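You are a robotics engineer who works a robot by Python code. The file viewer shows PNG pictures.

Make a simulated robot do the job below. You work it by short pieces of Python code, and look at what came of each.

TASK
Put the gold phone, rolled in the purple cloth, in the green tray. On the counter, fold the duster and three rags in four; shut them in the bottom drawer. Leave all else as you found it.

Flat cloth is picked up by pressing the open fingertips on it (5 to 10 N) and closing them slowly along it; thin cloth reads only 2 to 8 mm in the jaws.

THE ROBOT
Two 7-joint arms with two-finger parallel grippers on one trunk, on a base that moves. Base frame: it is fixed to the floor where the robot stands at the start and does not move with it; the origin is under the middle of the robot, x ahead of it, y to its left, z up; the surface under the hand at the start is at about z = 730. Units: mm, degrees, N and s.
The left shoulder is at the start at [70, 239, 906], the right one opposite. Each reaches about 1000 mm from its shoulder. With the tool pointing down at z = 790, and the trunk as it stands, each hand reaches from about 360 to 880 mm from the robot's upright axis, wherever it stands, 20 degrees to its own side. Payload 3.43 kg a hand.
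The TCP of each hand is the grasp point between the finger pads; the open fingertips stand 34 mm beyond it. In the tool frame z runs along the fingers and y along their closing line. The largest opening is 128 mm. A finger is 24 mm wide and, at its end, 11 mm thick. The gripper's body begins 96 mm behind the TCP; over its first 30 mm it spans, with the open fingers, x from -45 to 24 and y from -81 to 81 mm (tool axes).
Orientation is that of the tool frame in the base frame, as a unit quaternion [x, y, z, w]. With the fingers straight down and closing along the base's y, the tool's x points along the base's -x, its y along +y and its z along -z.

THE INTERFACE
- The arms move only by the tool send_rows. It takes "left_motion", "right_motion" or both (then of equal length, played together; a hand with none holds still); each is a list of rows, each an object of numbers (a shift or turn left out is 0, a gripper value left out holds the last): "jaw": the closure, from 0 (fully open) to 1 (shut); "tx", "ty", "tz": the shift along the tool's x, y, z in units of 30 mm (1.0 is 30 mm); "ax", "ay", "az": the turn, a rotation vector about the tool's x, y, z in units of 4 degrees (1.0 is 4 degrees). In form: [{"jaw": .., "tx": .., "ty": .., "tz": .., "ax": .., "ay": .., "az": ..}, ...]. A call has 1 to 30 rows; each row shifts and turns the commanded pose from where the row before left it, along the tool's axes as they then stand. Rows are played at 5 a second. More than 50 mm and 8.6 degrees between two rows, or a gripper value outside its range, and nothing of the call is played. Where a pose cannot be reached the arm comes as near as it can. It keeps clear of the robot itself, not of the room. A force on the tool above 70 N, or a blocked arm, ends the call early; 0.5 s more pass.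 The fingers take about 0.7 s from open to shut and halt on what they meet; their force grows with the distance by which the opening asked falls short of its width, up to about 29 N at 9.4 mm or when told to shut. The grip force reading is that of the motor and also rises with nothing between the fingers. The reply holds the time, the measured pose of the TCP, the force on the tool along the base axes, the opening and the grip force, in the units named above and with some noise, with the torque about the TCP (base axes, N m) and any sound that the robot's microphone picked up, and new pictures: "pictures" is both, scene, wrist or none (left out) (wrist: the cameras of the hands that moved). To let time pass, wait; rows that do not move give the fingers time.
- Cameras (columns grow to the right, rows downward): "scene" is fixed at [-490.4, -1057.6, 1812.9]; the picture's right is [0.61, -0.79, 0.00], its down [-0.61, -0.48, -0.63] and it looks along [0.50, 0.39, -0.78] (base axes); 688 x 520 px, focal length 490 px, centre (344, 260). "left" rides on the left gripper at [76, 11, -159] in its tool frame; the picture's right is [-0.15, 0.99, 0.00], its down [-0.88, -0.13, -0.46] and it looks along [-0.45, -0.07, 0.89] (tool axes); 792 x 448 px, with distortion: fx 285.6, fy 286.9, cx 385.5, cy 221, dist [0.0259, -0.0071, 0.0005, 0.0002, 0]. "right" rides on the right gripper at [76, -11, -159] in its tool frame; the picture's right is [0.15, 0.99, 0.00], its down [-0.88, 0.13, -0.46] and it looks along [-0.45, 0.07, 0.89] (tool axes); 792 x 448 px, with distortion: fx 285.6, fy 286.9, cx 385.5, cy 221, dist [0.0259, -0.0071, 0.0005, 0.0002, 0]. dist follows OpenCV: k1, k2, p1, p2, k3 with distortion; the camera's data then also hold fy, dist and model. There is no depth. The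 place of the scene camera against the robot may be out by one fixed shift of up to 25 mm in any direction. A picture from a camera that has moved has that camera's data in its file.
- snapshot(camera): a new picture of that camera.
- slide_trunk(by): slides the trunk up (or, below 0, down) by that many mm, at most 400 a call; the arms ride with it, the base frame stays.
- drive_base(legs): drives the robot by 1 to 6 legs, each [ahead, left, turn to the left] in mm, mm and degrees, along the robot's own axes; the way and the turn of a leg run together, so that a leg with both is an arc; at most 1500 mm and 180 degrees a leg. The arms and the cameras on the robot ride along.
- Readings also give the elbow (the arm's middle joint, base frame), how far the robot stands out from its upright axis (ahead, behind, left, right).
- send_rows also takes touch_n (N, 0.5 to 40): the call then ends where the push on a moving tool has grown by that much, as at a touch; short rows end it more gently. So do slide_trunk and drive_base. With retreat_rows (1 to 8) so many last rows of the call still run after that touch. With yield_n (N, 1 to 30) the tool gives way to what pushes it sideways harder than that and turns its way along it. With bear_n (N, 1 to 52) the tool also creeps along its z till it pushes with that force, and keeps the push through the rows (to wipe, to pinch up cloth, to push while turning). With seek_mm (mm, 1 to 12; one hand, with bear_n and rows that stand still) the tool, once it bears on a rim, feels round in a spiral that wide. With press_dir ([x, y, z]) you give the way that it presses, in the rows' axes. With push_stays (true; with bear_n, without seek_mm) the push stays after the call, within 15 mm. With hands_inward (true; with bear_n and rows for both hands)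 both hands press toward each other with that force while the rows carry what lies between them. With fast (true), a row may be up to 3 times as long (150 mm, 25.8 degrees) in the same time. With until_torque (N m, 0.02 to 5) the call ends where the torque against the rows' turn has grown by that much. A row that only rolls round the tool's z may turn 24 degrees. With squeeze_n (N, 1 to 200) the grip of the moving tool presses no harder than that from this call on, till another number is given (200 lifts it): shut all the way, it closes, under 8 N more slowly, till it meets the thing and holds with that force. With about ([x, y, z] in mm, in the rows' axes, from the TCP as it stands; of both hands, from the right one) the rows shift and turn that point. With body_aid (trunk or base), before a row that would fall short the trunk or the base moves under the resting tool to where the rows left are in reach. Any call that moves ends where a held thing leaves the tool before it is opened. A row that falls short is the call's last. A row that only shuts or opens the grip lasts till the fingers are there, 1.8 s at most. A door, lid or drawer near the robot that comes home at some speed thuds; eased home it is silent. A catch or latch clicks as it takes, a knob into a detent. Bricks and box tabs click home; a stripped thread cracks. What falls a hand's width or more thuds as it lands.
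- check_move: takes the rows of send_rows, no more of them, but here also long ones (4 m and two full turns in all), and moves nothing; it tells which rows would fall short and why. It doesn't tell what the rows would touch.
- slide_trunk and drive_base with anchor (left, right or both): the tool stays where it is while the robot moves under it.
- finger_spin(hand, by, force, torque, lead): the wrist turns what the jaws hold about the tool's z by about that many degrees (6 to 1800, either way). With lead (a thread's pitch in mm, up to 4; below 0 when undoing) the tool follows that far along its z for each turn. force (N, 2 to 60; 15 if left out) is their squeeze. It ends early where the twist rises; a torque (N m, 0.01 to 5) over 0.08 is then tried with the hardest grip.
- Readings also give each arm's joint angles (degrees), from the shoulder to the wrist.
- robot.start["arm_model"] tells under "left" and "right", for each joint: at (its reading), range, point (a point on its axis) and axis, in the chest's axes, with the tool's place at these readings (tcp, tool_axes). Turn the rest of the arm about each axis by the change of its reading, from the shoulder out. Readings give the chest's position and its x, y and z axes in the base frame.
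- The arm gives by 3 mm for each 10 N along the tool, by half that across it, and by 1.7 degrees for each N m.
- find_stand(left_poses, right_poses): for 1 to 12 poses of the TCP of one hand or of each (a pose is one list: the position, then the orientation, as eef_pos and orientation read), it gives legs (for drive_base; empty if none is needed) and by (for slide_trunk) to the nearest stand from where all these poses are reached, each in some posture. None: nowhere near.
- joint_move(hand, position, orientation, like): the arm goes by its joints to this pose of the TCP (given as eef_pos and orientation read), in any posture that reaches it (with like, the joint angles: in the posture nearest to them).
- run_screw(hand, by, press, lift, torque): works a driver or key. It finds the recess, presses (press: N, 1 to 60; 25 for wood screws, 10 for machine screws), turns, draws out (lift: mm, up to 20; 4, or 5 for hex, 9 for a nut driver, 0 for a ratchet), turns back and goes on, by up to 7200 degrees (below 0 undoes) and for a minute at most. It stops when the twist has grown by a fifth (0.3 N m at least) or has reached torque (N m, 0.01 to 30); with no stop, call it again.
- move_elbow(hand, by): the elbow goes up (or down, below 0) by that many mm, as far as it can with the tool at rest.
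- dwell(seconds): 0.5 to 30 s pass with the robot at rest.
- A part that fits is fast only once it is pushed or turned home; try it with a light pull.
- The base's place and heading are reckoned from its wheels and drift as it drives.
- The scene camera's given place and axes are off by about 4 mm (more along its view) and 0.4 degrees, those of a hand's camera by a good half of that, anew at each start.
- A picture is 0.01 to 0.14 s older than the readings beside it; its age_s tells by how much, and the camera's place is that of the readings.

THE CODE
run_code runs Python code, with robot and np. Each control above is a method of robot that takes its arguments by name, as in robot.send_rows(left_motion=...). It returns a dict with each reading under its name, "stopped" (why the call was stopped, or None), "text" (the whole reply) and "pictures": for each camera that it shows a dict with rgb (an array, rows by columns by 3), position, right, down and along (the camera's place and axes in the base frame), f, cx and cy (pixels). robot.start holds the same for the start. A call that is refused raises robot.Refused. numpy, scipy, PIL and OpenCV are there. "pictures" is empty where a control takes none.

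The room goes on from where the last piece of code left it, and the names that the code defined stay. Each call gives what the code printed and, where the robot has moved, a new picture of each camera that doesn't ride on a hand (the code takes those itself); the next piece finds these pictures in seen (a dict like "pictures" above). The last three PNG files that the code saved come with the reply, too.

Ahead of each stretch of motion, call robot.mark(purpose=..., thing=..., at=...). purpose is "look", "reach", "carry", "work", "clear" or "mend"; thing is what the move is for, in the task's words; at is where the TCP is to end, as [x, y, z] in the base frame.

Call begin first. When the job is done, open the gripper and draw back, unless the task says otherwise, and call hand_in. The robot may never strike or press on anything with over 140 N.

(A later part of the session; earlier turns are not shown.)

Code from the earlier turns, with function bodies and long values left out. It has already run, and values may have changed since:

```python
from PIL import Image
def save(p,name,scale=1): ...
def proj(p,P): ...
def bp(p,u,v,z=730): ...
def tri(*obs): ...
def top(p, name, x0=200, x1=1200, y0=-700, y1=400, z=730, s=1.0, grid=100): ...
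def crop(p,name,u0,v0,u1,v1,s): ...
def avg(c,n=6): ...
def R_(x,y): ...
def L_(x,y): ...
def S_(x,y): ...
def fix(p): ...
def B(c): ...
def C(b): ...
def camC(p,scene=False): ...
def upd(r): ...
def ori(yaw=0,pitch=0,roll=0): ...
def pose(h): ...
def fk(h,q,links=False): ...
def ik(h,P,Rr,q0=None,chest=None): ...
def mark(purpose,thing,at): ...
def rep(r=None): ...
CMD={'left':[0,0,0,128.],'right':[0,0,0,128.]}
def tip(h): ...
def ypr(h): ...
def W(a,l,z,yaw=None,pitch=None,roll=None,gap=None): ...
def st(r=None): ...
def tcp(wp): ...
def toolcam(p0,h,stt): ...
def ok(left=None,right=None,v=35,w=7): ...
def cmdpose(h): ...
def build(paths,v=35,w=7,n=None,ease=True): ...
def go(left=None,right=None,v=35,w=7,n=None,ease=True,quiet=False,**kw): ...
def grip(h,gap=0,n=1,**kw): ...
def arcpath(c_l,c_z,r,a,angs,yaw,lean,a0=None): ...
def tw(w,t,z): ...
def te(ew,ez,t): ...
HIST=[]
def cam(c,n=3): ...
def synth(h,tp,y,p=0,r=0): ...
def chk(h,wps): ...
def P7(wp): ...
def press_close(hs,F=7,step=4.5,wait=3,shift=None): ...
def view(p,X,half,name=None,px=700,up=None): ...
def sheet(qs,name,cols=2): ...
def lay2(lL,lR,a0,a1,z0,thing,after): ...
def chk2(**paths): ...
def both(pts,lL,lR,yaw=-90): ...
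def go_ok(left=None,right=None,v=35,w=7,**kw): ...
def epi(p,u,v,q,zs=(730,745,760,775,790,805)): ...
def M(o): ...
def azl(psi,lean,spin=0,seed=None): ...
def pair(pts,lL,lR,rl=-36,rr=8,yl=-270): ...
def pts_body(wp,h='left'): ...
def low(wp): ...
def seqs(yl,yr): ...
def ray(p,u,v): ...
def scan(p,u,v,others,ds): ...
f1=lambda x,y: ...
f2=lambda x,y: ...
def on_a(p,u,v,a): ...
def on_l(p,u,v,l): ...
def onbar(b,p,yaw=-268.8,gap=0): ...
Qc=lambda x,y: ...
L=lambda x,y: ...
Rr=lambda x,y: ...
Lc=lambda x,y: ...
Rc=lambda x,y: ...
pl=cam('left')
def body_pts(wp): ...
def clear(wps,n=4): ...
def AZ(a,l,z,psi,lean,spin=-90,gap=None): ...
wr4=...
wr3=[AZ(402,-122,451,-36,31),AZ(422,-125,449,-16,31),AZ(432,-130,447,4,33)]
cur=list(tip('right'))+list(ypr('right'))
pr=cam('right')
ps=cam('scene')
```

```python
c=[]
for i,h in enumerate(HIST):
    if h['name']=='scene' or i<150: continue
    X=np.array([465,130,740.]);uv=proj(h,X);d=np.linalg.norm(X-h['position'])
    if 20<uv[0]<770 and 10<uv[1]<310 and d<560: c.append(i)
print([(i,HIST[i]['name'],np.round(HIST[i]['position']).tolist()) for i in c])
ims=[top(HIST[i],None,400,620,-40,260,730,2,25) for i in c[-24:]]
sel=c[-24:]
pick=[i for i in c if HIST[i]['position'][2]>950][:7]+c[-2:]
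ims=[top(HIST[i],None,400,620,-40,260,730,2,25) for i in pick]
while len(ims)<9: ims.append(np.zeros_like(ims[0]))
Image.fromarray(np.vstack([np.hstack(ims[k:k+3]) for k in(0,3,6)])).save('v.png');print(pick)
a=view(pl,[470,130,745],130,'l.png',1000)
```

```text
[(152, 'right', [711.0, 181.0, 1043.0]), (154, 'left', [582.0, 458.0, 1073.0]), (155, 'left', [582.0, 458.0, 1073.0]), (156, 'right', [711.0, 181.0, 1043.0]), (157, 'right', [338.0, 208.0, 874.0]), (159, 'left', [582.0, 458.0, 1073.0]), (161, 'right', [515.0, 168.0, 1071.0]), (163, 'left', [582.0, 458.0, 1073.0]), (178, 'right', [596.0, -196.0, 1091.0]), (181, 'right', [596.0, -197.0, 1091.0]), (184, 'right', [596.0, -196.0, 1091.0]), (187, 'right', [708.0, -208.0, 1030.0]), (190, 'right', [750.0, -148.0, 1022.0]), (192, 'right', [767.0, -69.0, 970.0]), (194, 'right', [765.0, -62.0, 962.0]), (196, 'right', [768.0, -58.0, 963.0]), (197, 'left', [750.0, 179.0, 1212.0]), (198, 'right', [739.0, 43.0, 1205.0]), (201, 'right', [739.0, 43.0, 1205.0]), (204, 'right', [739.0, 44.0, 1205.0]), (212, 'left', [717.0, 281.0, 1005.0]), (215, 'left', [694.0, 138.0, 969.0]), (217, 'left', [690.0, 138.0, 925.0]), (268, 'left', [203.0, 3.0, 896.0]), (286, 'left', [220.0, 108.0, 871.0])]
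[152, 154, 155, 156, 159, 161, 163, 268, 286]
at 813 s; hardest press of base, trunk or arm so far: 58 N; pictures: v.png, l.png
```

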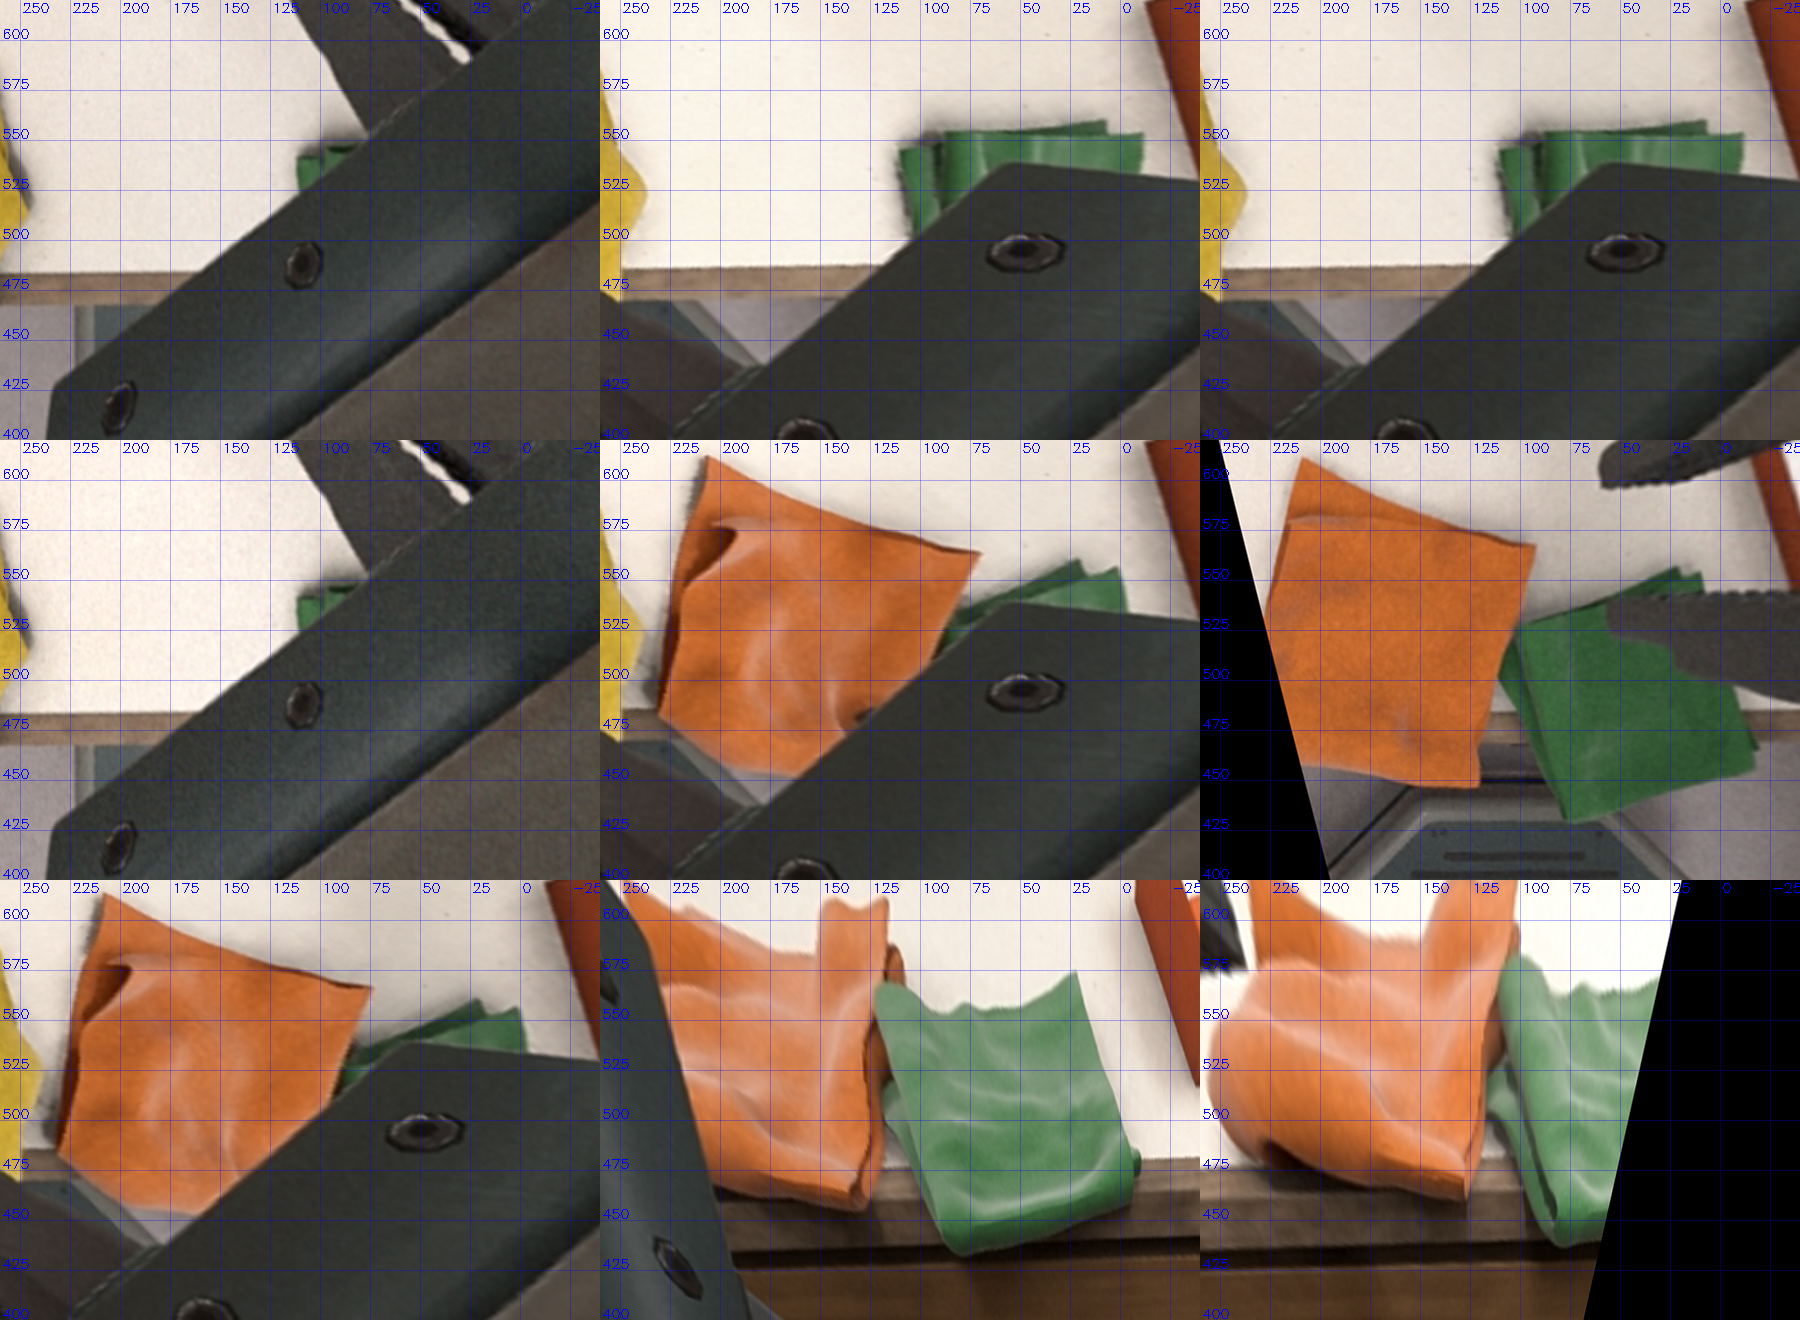

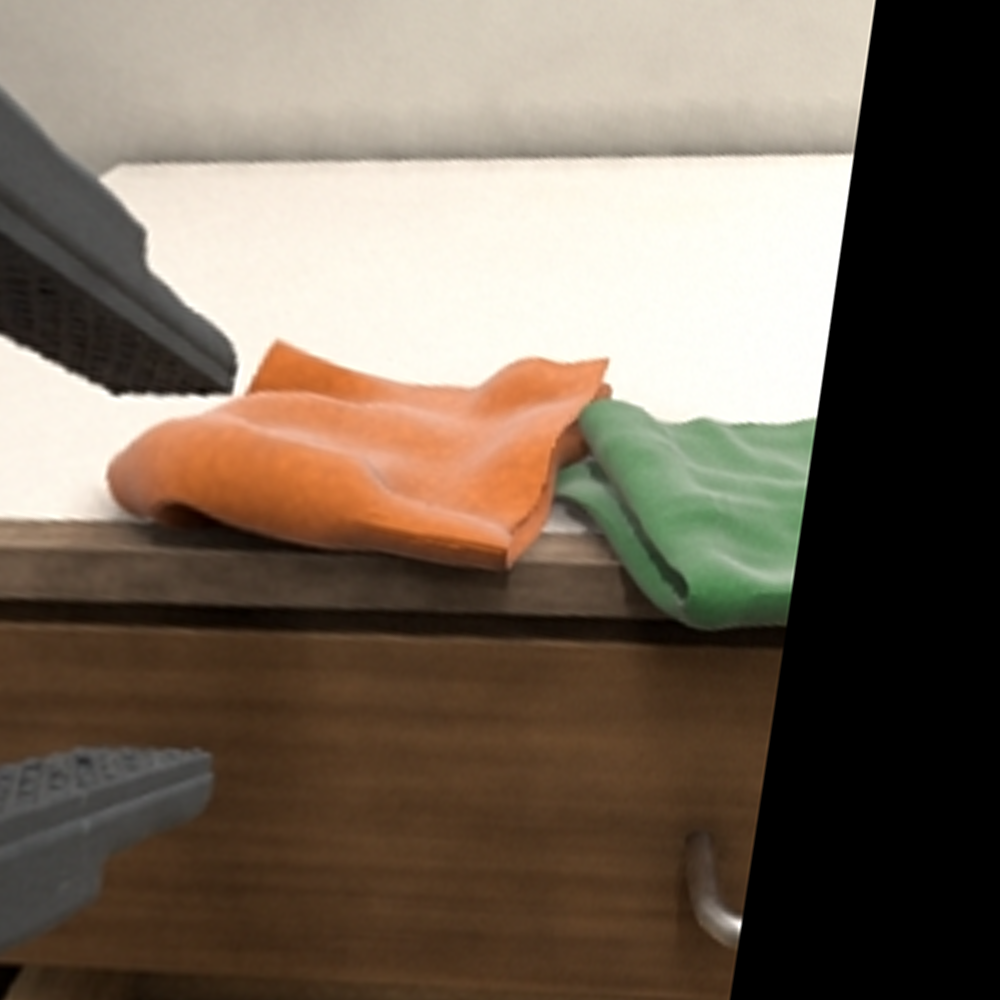

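```python
mark('clear','red rag',(225,-500,795))
CMD['right'][3]=3.4
grip('right',17,2)
wr4=[AZ(421,-130,455,4,30,gap=19),AZ(409,-130,468,4,25,gap=20),AZ(398,-130,492,3,19,gap=24),AZ(370,-140,552,2,16,gap=26),AZ(335,-185,640,0,15,gap=26)]
cur=list(tip('right'))+list(ypr('right'));print(clear([cur]+wr4))
r=go_ok(right=wr4,v=18,w=5,quiet=True)
pr=cam('right');save(pr,'r.png',1.6)
mark('reach','orange rag',(438,153,758))
wr5=[W(295,-290,715,-90,15,0,26),W(255,-410,755,-90,15,0,26),W(235,-500,765,-90,15,0,26)]
wl=[W(420,163,746,-269,56,0,62),W(448,154,740,-268.5,56,0,60),W(465,153,739,-268.5,56,0,58)]
r=go_ok(left=wl,right=wr5,v=32,w=5)
pl=cam('left');ps=cam('scene')
crop(pl,'l.png',270,80,490,300,4);q=view(ps,[380,-80,450],260,'v.png',900)
```

```text
right gap 17.4 gf 0.1 None
{'panel': (37, np.float64(0.0)), 'frontwall': (35, np.float64(0.0)), 'topfront': (29, np.float64(3.0)), 'counter': (42, np.float64(3.67)), 'handle': (44, np.float64(2.0))}
['hardest press of base, trunk or arm so far: 58 N', 'stops so far: 1']
['hardest press of base, trunk or arm so far: 58 N', 'stops so far: 1']
left tip [465.  152.4 739.4] ypr [-268.5   55.8    0.1] F [ 0.5 -0.1  0.4] gap 58.8 gf 0.0 q [105, 36, -112, 125, -145, 77, 14] el [185. 471. 992.]
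right tip [ 235.2 -500.3  766.4] ypr [-89.9  15.   -0.2] F [ 0.1 -0.3  0.7] gap 26.4 gf 0.2 q [137, 88, -117, 122, -87, 94, -55] el [-116. -664.  930.]
at 822 s; hardest press of base, trunk or arm so far: 58 N; pictures: scene, r.png, l.png, v.png
```

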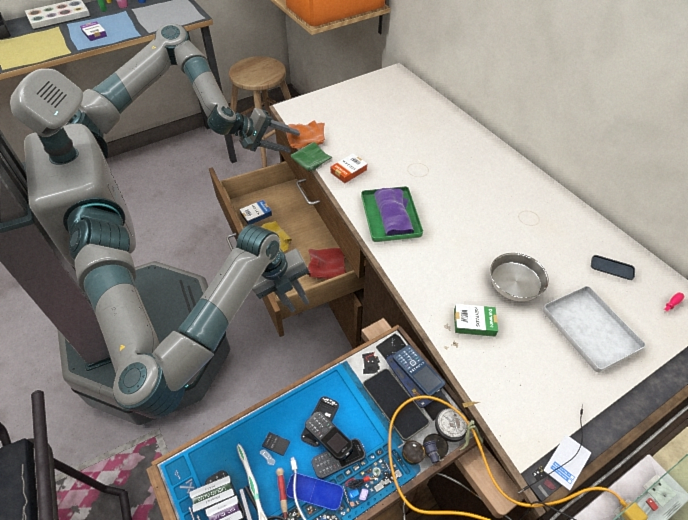

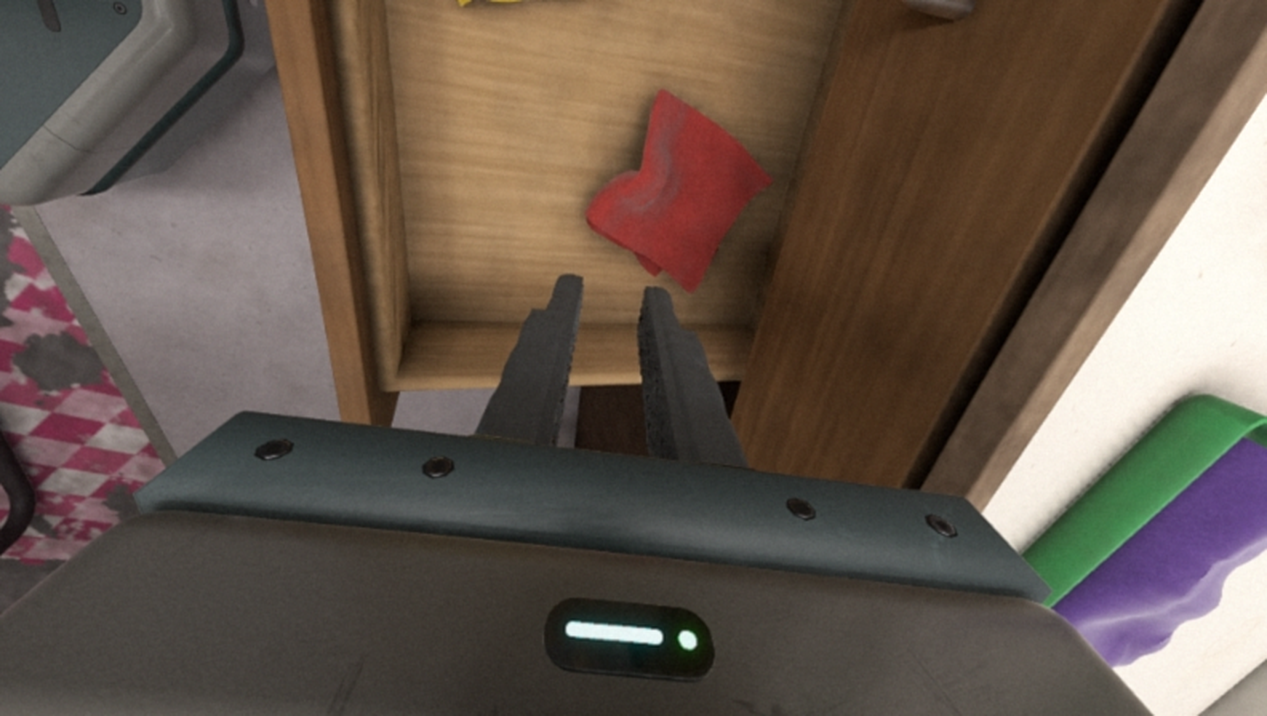

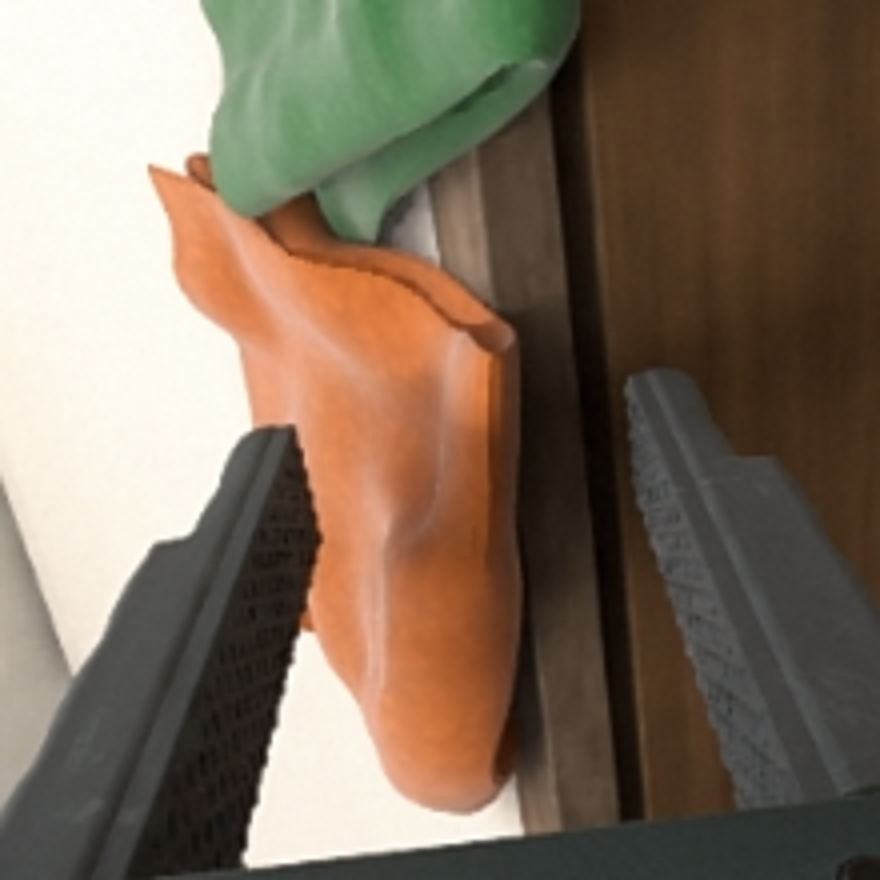

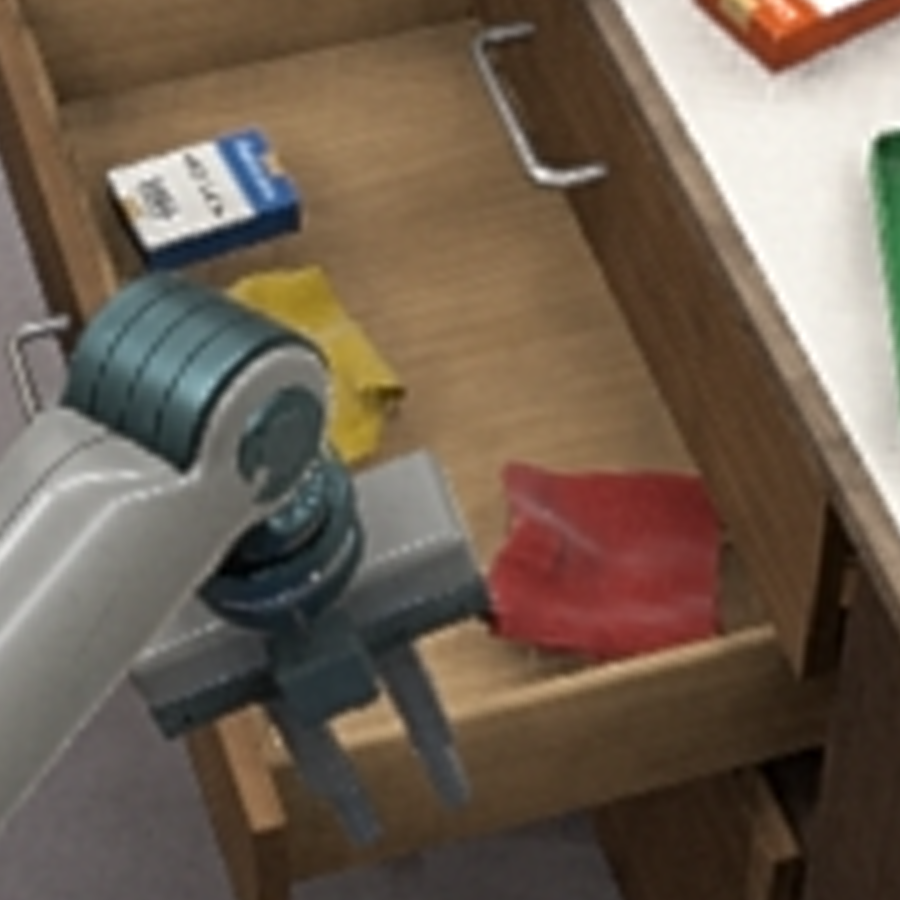

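```python
print(bp(pl,270+478/4,80+170/4),bp(pl,270+556/4,80+820/4))
top(pr,'t.png',200,560,-320,-20,440,2.5,50)
wl=[W(466.5,153,738.8,-268.5,56,0,28),W(467,153,738.8,-268.5,56,0,0)]
r=go(left=wl,n=6,quiet=True)
r=grip('left',0,1)
st()
pl=cam('left');crop(pl,'l.png',270,80,490,300,4)
```

```text
[464.1 101.9 730. ] [461.7 236.6 730. ]
['hardest press of base, trunk or arm so far: 58 N', 'stops so far: 1']
left gap 3.5 gf 24.0 None
left tip [466.7 152.7 739.2] ypr [-268.3   56.5    0. ] F [1.9 0.  1.9] gap 3.5 gf 24.0 q [105, 36, -112, 126, -146, 78, 14] el [185. 473. 990.]
right tip [ 235.1 -500.1  766.6] ypr [-89.9  15.   -0.2] F [ 0.1 -0.4  0.7] gap 26.4 gf 0.0 q [137, 88, -117, 122, -87, 94, -55] el [-116. -664.  930.]
at 828 s; hardest press of base, trunk or arm so far: 58 N; pictures: scene, t.png, l.png
```

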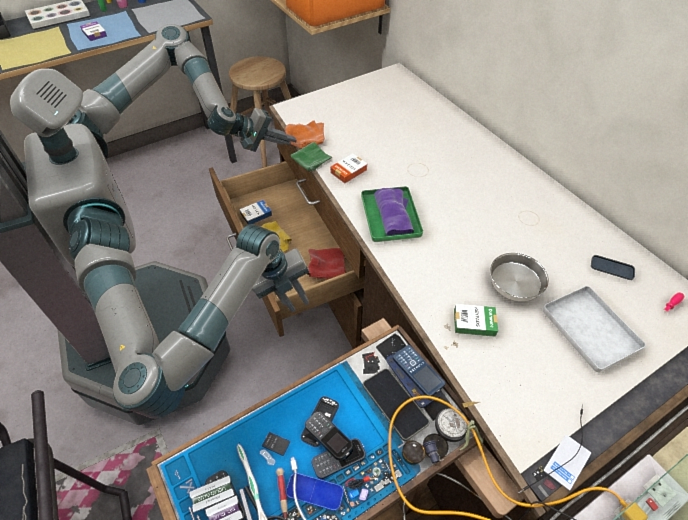

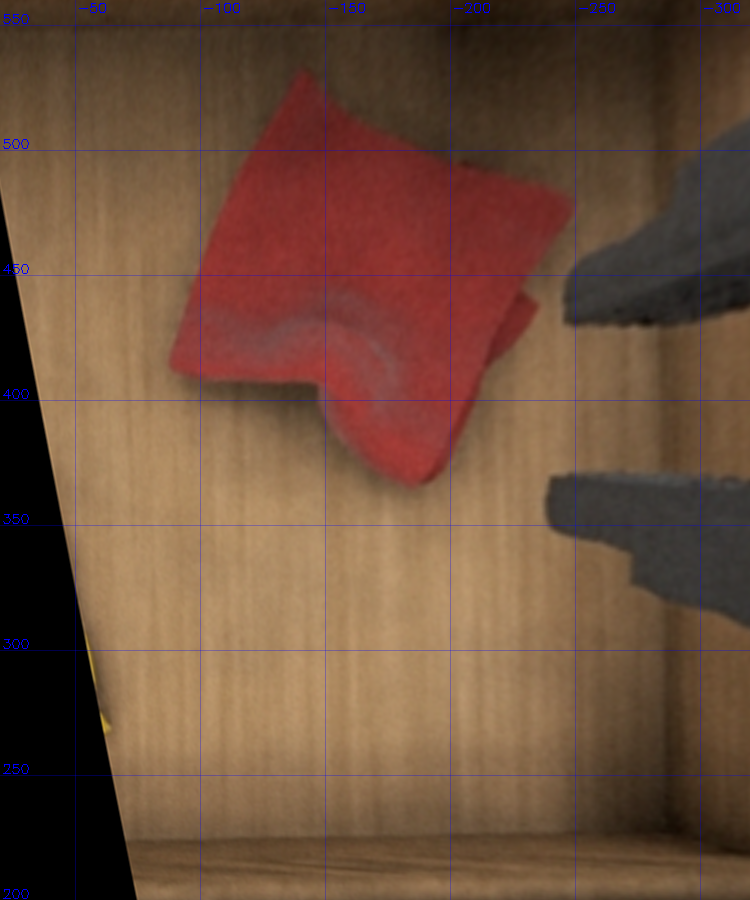

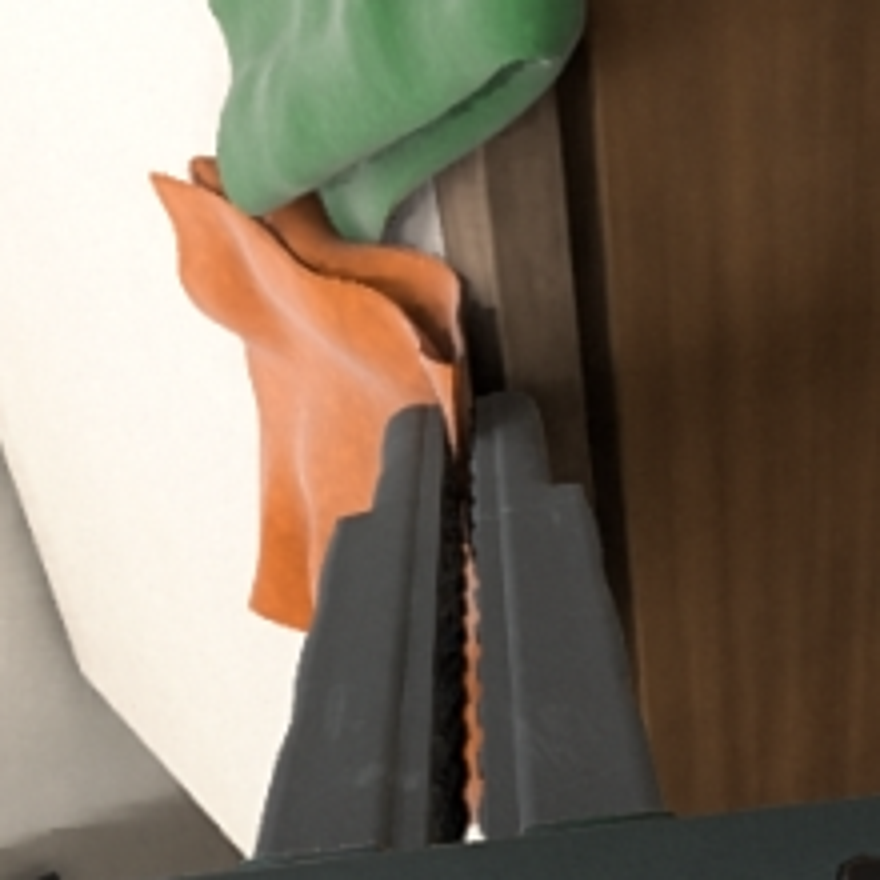

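```python
CMD['left']=[-268.4,56.3,0,0]
wl=[W(461,172,775,-268,46,-4),W(442,203,833,-269,28,-10),W(392,212,870,-273,10,-14)]
wl2=[W(335,150,850,-295,1,-11),W(300,0,785,-328,-4,-7),W(296,-190,730,-352,-6,-6),W(296,-305,705,-358,-6,-9),W(296,-345,670,-358,-6,-11),W(296,-348,618,-358,-6,-12)]
wl3=[W(295,-320,594,-357,-6,-17),W(293,-278,578,-356,-6,-25),W(291,-228,541,-355,-6,-33),W(289,-186,498,-354,-6,-38)]
wl4=[W(288,-157,471,-354,-6,-40),W(287,-134,455,-354,-6,-40),W(287,-112,449,-354,-6,-40)]
wl5=[W(287,-101,457,-354,-6,-36,19),W(287,-89,470,-354,-5,-30,20),W(287,-82,494,-354,-3,-22,24),W(292,-72,550,-350,2,-14,30)]
print(clear(wl+wl2));print(clear(wl2[-1:]+wl3+wl4+wl5))
print(chk2(left=wl+wl2+wl3+wl4+wl5))
```

```text
{'counter': (51, np.float64(0.0))}
{'panel': (23, np.float64(7.0)), 'frontwall': (35, np.float64(8.67)), 'rwall': (57, np.float64(2.67)), 'handle': (66, np.float64(7.0))}
left hand would fall short: row 8, 9 (row 8: joint 2 at its end (1 is at the shoulder); short by 32.0 mm and 1.0 degrees; another posture of the arm reaches the last pose; with body_aid the robot looks for a place from which the rows are in reach)
at 828 s; hardest press of base, trunk or arm so far: 58 N; pictures: scene
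```

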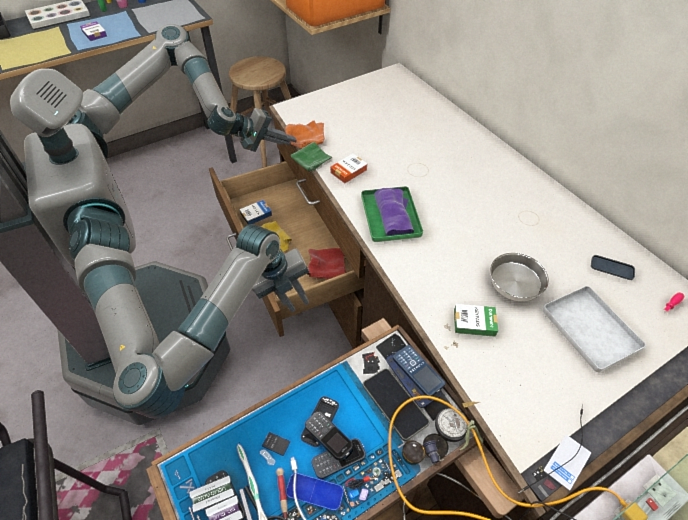

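```python
for L_,ro,pi in[(-345,-20,-6),(-340,-22,-4),(-335,-24,-3),(-345,-26,-3)]:
    wl2=[W(335,150,850,-295,1,-11),W(300,0,785,-328,-4,-9),W(296,-190,730,-352,pi,-13),W(296,-300,705,-358,pi,ro+2),W(296,L_,670,-358,pi,ro),W(296,L_,618,-358,pi,ro)]
    print(L_,ro,pi,chk2(left=wl+wl2))
```

```text
-345 -20 -6 every row is in reach
-340 -22 -4 every row is in reach
-335 -24 -3 every row is in reach
-345 -26 -3 every row is in reach
at 828 s; hardest press of base, trunk or arm so far: 58 N; pictures: scene
```

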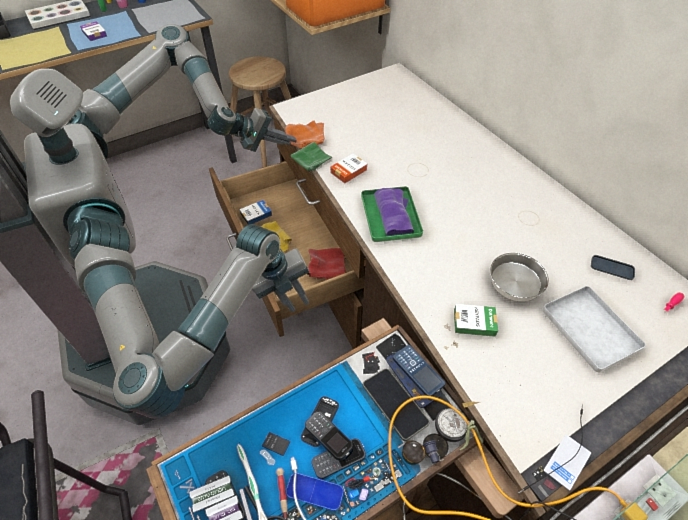

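```python
mark('carry','orange rag',(290,-90,475))
r=go_ok(left=wl,v=19,w=6)
pl=cam('left');ps=cam('scene')
a=crop(pl,None,200,10,540,330,2.5);q=view(ps,[420,170,780],170,None,800)
Image.fromarray(np.hstack([np.array(a),q['rgb']])).save('v.png')
```

```text
['hardest press of base, trunk or arm so far: 58 N', 'stops so far: 1']
left tip [393.  212.3 869.5] ypr [-272.8    9.6  -13.7] F [ 1.5 -1.   0.3] gap 3.4 gf 23.4 q [120, 44, -100, 97, -67, 82, -40] el [ 117.  519. 1067.]
right tip [ 235.2 -500.   766.6] ypr [-89.9  15.   -0.2] F [ 0.3 -0.3  0.8] gap 26.4 gf 0.1 q [137, 88, -117, 122, -87, 94, -55] el [-116. -664.  930.]
at 832 s; hardest press of base, trunk or arm so far: 58 N; pictures: scene, v.png
```

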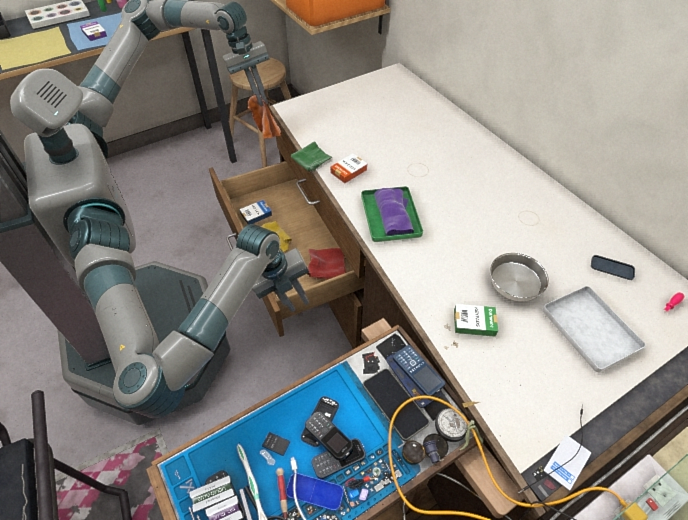

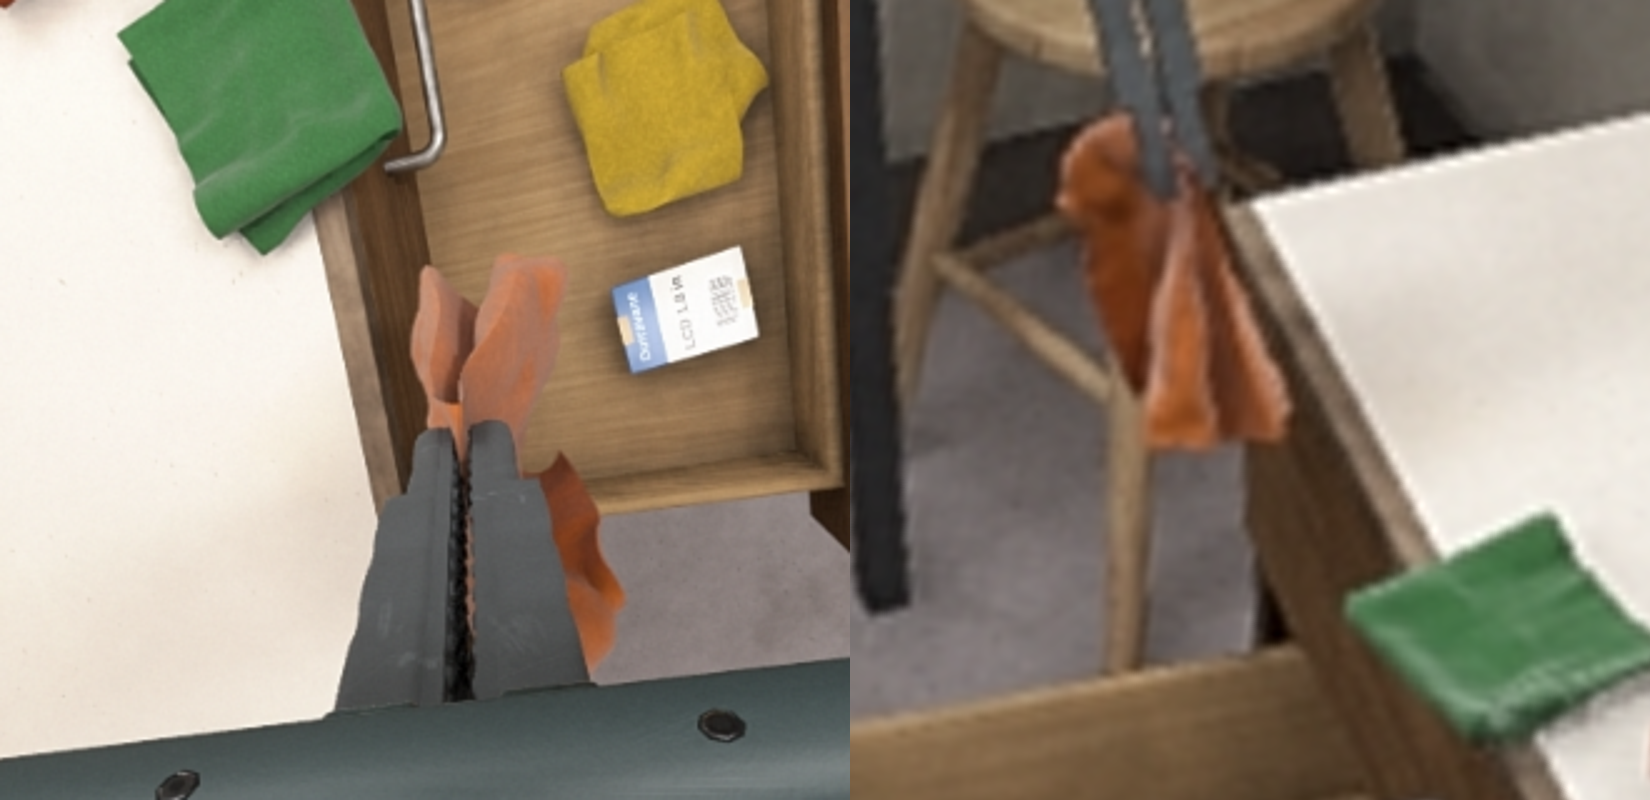

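```python
wl2=[W(335,150,850,-295,0,-11),W(300,0,785,-328,-7,-7),W(296,-190,730,-352,-9,-11),W(296,-305,705,-358,-7,-18),W(296,-345,670,-358,-6,-20),W(296,-345,622,-358,-6,-20)]
r=go_ok(left=wl2,v=32,w=6)
pl=cam('left');ps=cam('scene')
save(pl,'l.png',1.6);q=view(ps,[310,-340,560],170,'v.png',800)
```

```text
['hardest press of base, trunk or arm so far: 58 N', 'stops so far: 1']
left tip [ 294.7 -346.3  624.6] ypr [-358.1   -6.   -20.2] F [ 1.  -0.9  0. ] gap 3.2 gf 24.0 q [90, -19, -96, 61, -77, 66, -102] el [227.  74. 906.]
right tip [ 235.1 -500.1  766.6] ypr [-89.9  15.   -0.2] F [-0.  -0.4  0.6] gap 26.4 gf 0.3 q [137, 88, -117, 122, -87, 94, -55] el [-115. -663.  931.]
at 839 s; hardest press of base, trunk or arm so far: 58 N; pictures: scene, l.png, v.png
```

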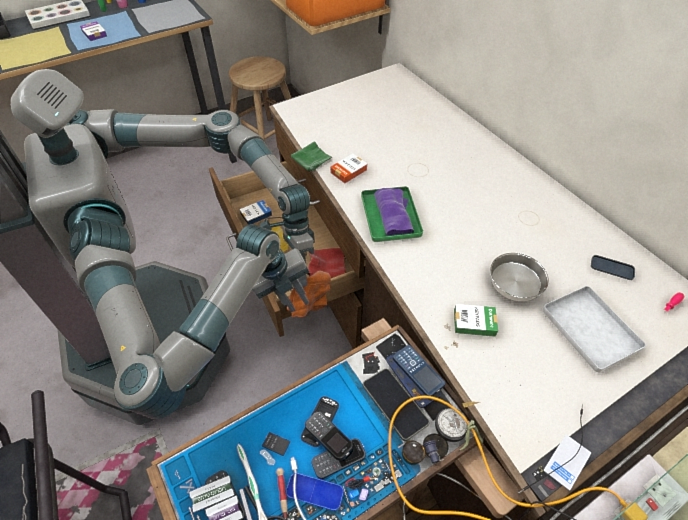

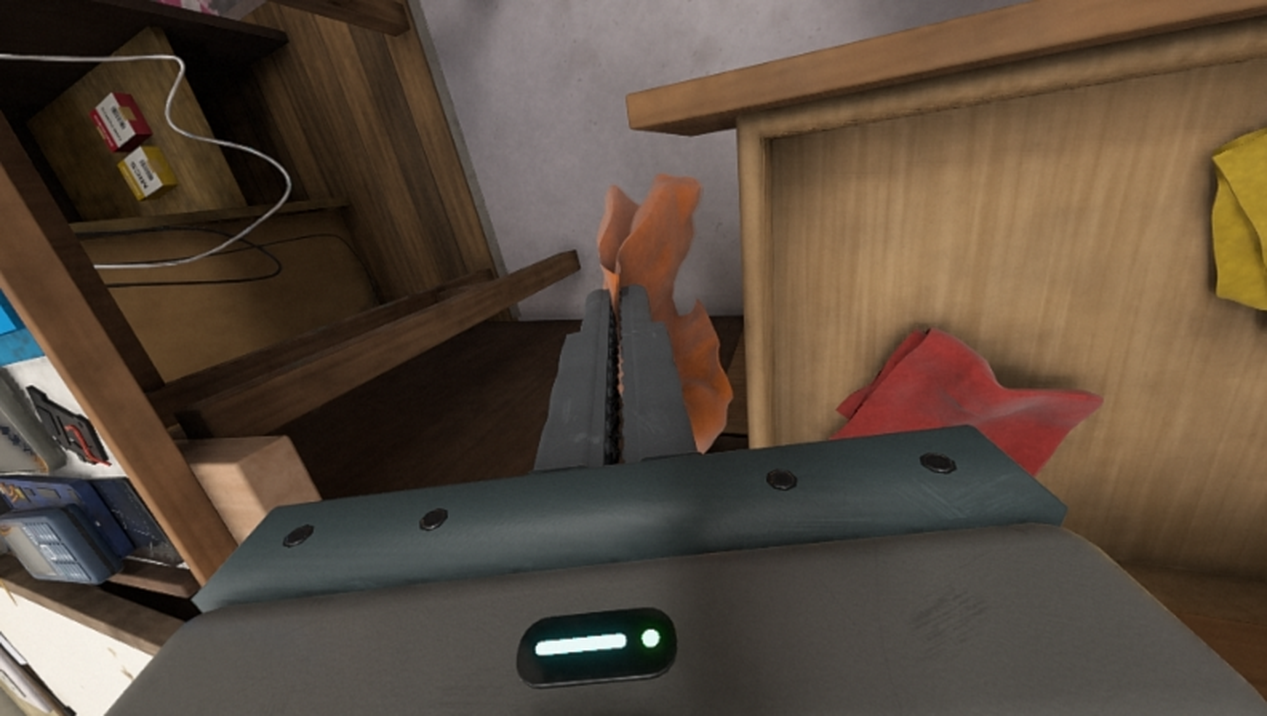

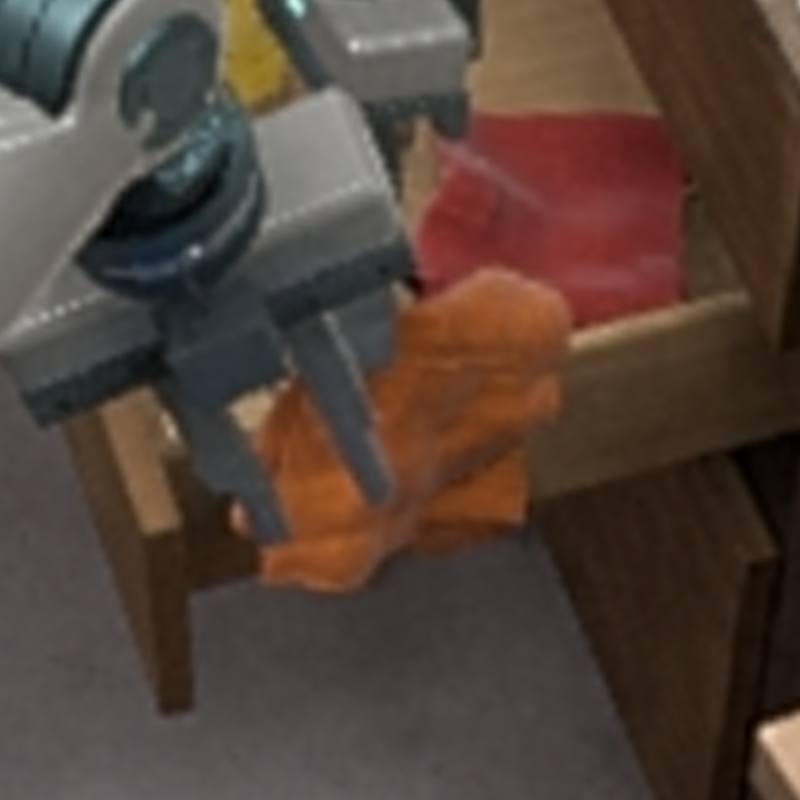

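```python
wl3=[W(295,-320,596,-357,-5,-22),W(293,-278,579,-356,-4,-27),W(291,-228,542,-355,-4,-34),W(290,-184,498,-354,-4,-39)]
wl4=[W(288,-156,471,-354,-5,-40),W(287,-133,455,-354,-6,-40),W(287,-112,449,-354,-6,-40)]
cur=list(tip('left'))+list(ypr('left'));print(clear([cur]+wl3+wl4))
r=go_ok(left=wl3,v=15,w=5)
pl=cam('left');ps=cam('scene')
save(pl,'l.png',1.6);q=view(ps,[300,-220,480],170,'v.png',800)
```

```text
{'panel': (23, np.float64(7.0)), 'frontwall': (35, np.float64(4.33)), 'rwall': (59, np.float64(2.67)), 'handle': (66, np.float64(7.0))}
['hardest press of base, trunk or arm so far: 58 N', 'stops so far: 1']
left tip [ 290.5 -183.6  497.8] ypr [-354.    -3.8  -38.8] F [ 1.2 -2.2  0.6] gap 3.2 gf 23.4 q [76, 12, -102, 94, -93, 38, -98] el [243. 307. 798.]
right tip [ 235.1 -500.1  766.6] ypr [-89.9  15.   -0.2] F [ 0.3 -0.6  0.4] gap 26.4 gf 0.1 q [137, 88, -117, 122, -87, 94, -55] el [-115. -663.  931.]
at 842 s; hardest press of base, trunk or arm so far: 58 N; pictures: scene, l.png, v.png
```

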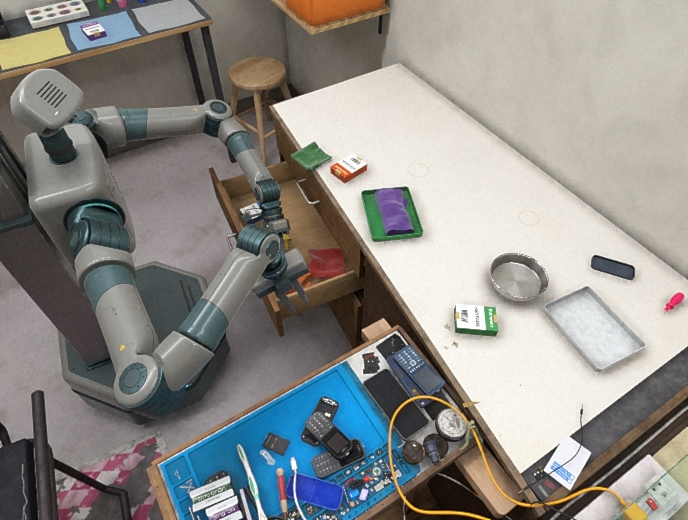

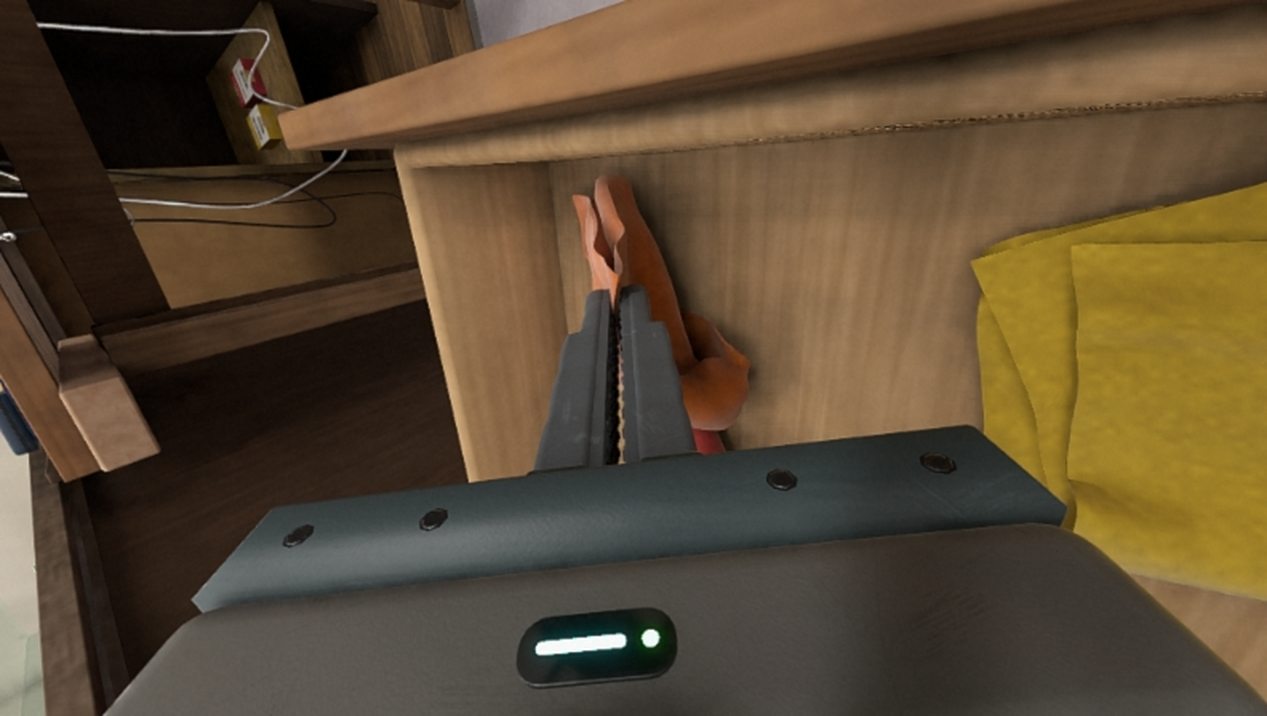

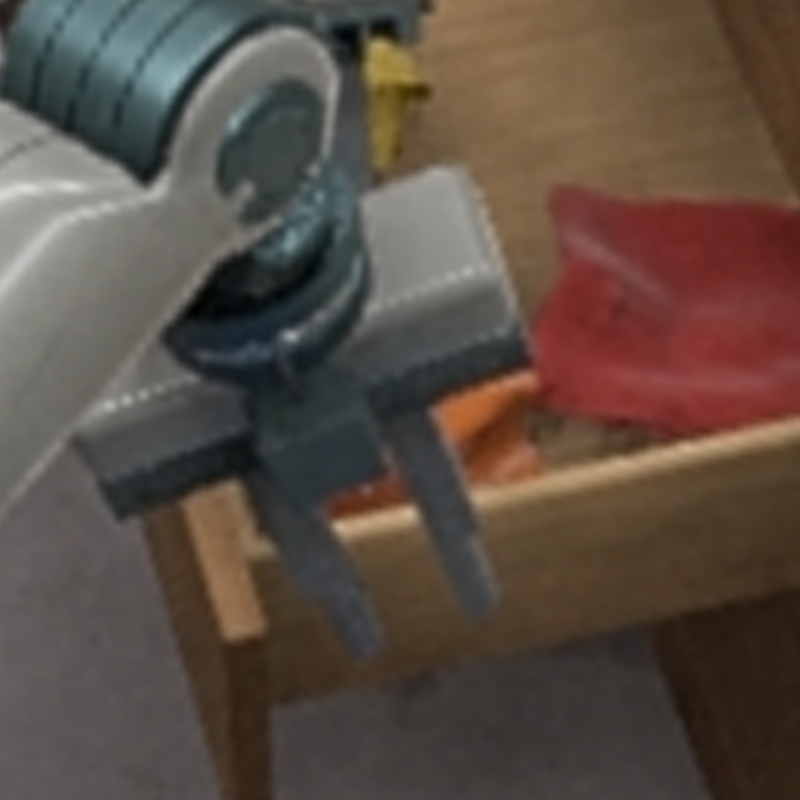

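```python
wl4=[W(284,-156,472,-356,-6,-39),W(280,-133,456,-357,-7,-38),W(279,-112,449,-357,-7,-38)]
wl5=[W(279,-102,457,-357,-7,-34,19),W(279,-90,470,-357,-6,-29,20),W(280,-83,494,-357,-3,-22,24),W(290,-70,550,-350,3,-14,30),W(305,-55,610,-338,10,-8,36)]
cur=list(tip('left'))+list(ypr('left'));print(clear([cur]+wl4+wl5))
r=go_ok(left=wl4,v=12,w=5,quiet=True)
print(tip('left'),r['left_contact_force'])
pl=cam('left');save(pl,'l.png',1.6)
```

```text
{'panel': (26, np.float64(3.0)), 'frontwall': (34, np.float64(4.67))}
['hardest press of base, trunk or arm so far: 58 N', 'stops so far: 1']
[ 278.3 -112.5  448.5] [-0.4, -1.9, 0.6]
at 845 s; hardest press of base, trunk or arm so far: 58 N; pictures: scene, l.png
```

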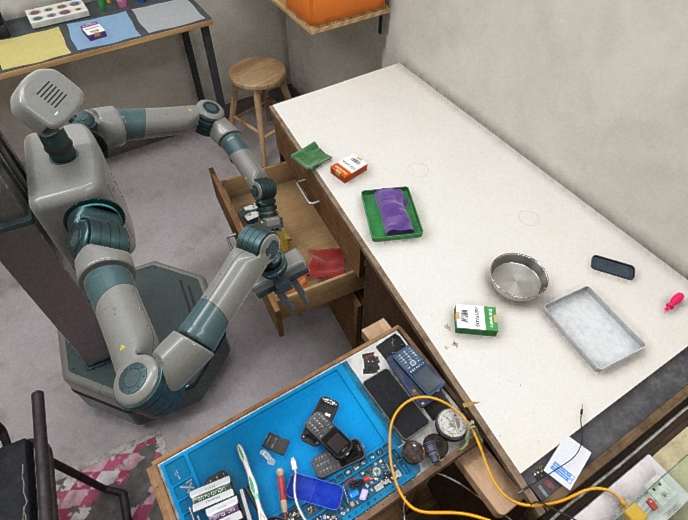

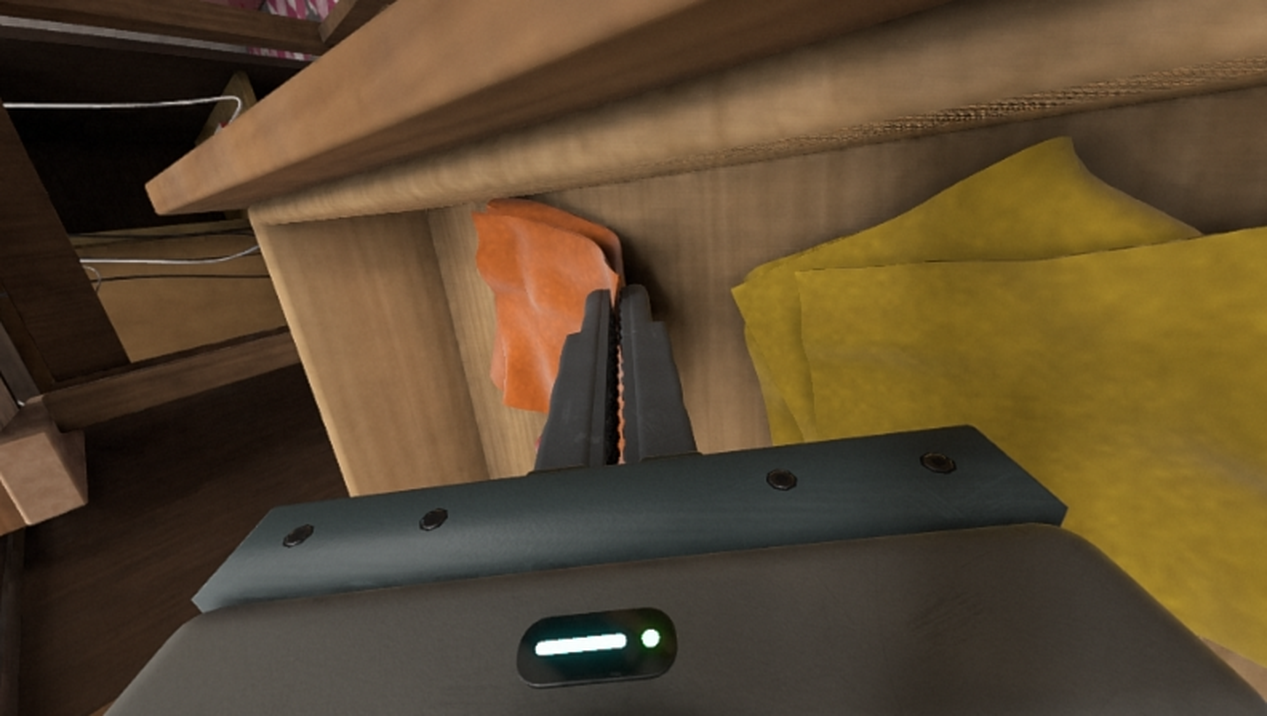

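```python
mark('clear','orange rag',(300,-50,643))
CMD['left'][3]=3.2
grip('left',17,2)
r=go_ok(left=wl5,v=17,w=5)
pl=cam('left');save(pl,'l.png',1.6)
top(pl,'t.png',200,560,-310,140,440,2.2,50)
```

```text
left gap 17.3 gf 0.1 None
['hardest press of base, trunk or arm so far: 58 N', 'stops so far: 1']
left tip [305.3 -55.6 610.2] ypr [-337.9   10.    -8. ] F [ 0.4 -1.3 -0.1] gap 34.3 gf 0.1 q [100, 12, -107, 110, -98, 66, -58] el [252. 307. 971.]
right tip [ 235.2 -500.1  766.6] ypr [-89.9  15.   -0.2] F [ 0.3 -0.5  0.8] gap 26.4 gf 0.1 q [137, 88, -117, 122, -87, 94, -55] el [-115. -663.  931.]
at 849 s; hardest press of base, trunk or arm so far: 58 N; pictures: scene, l.png, t.png
```

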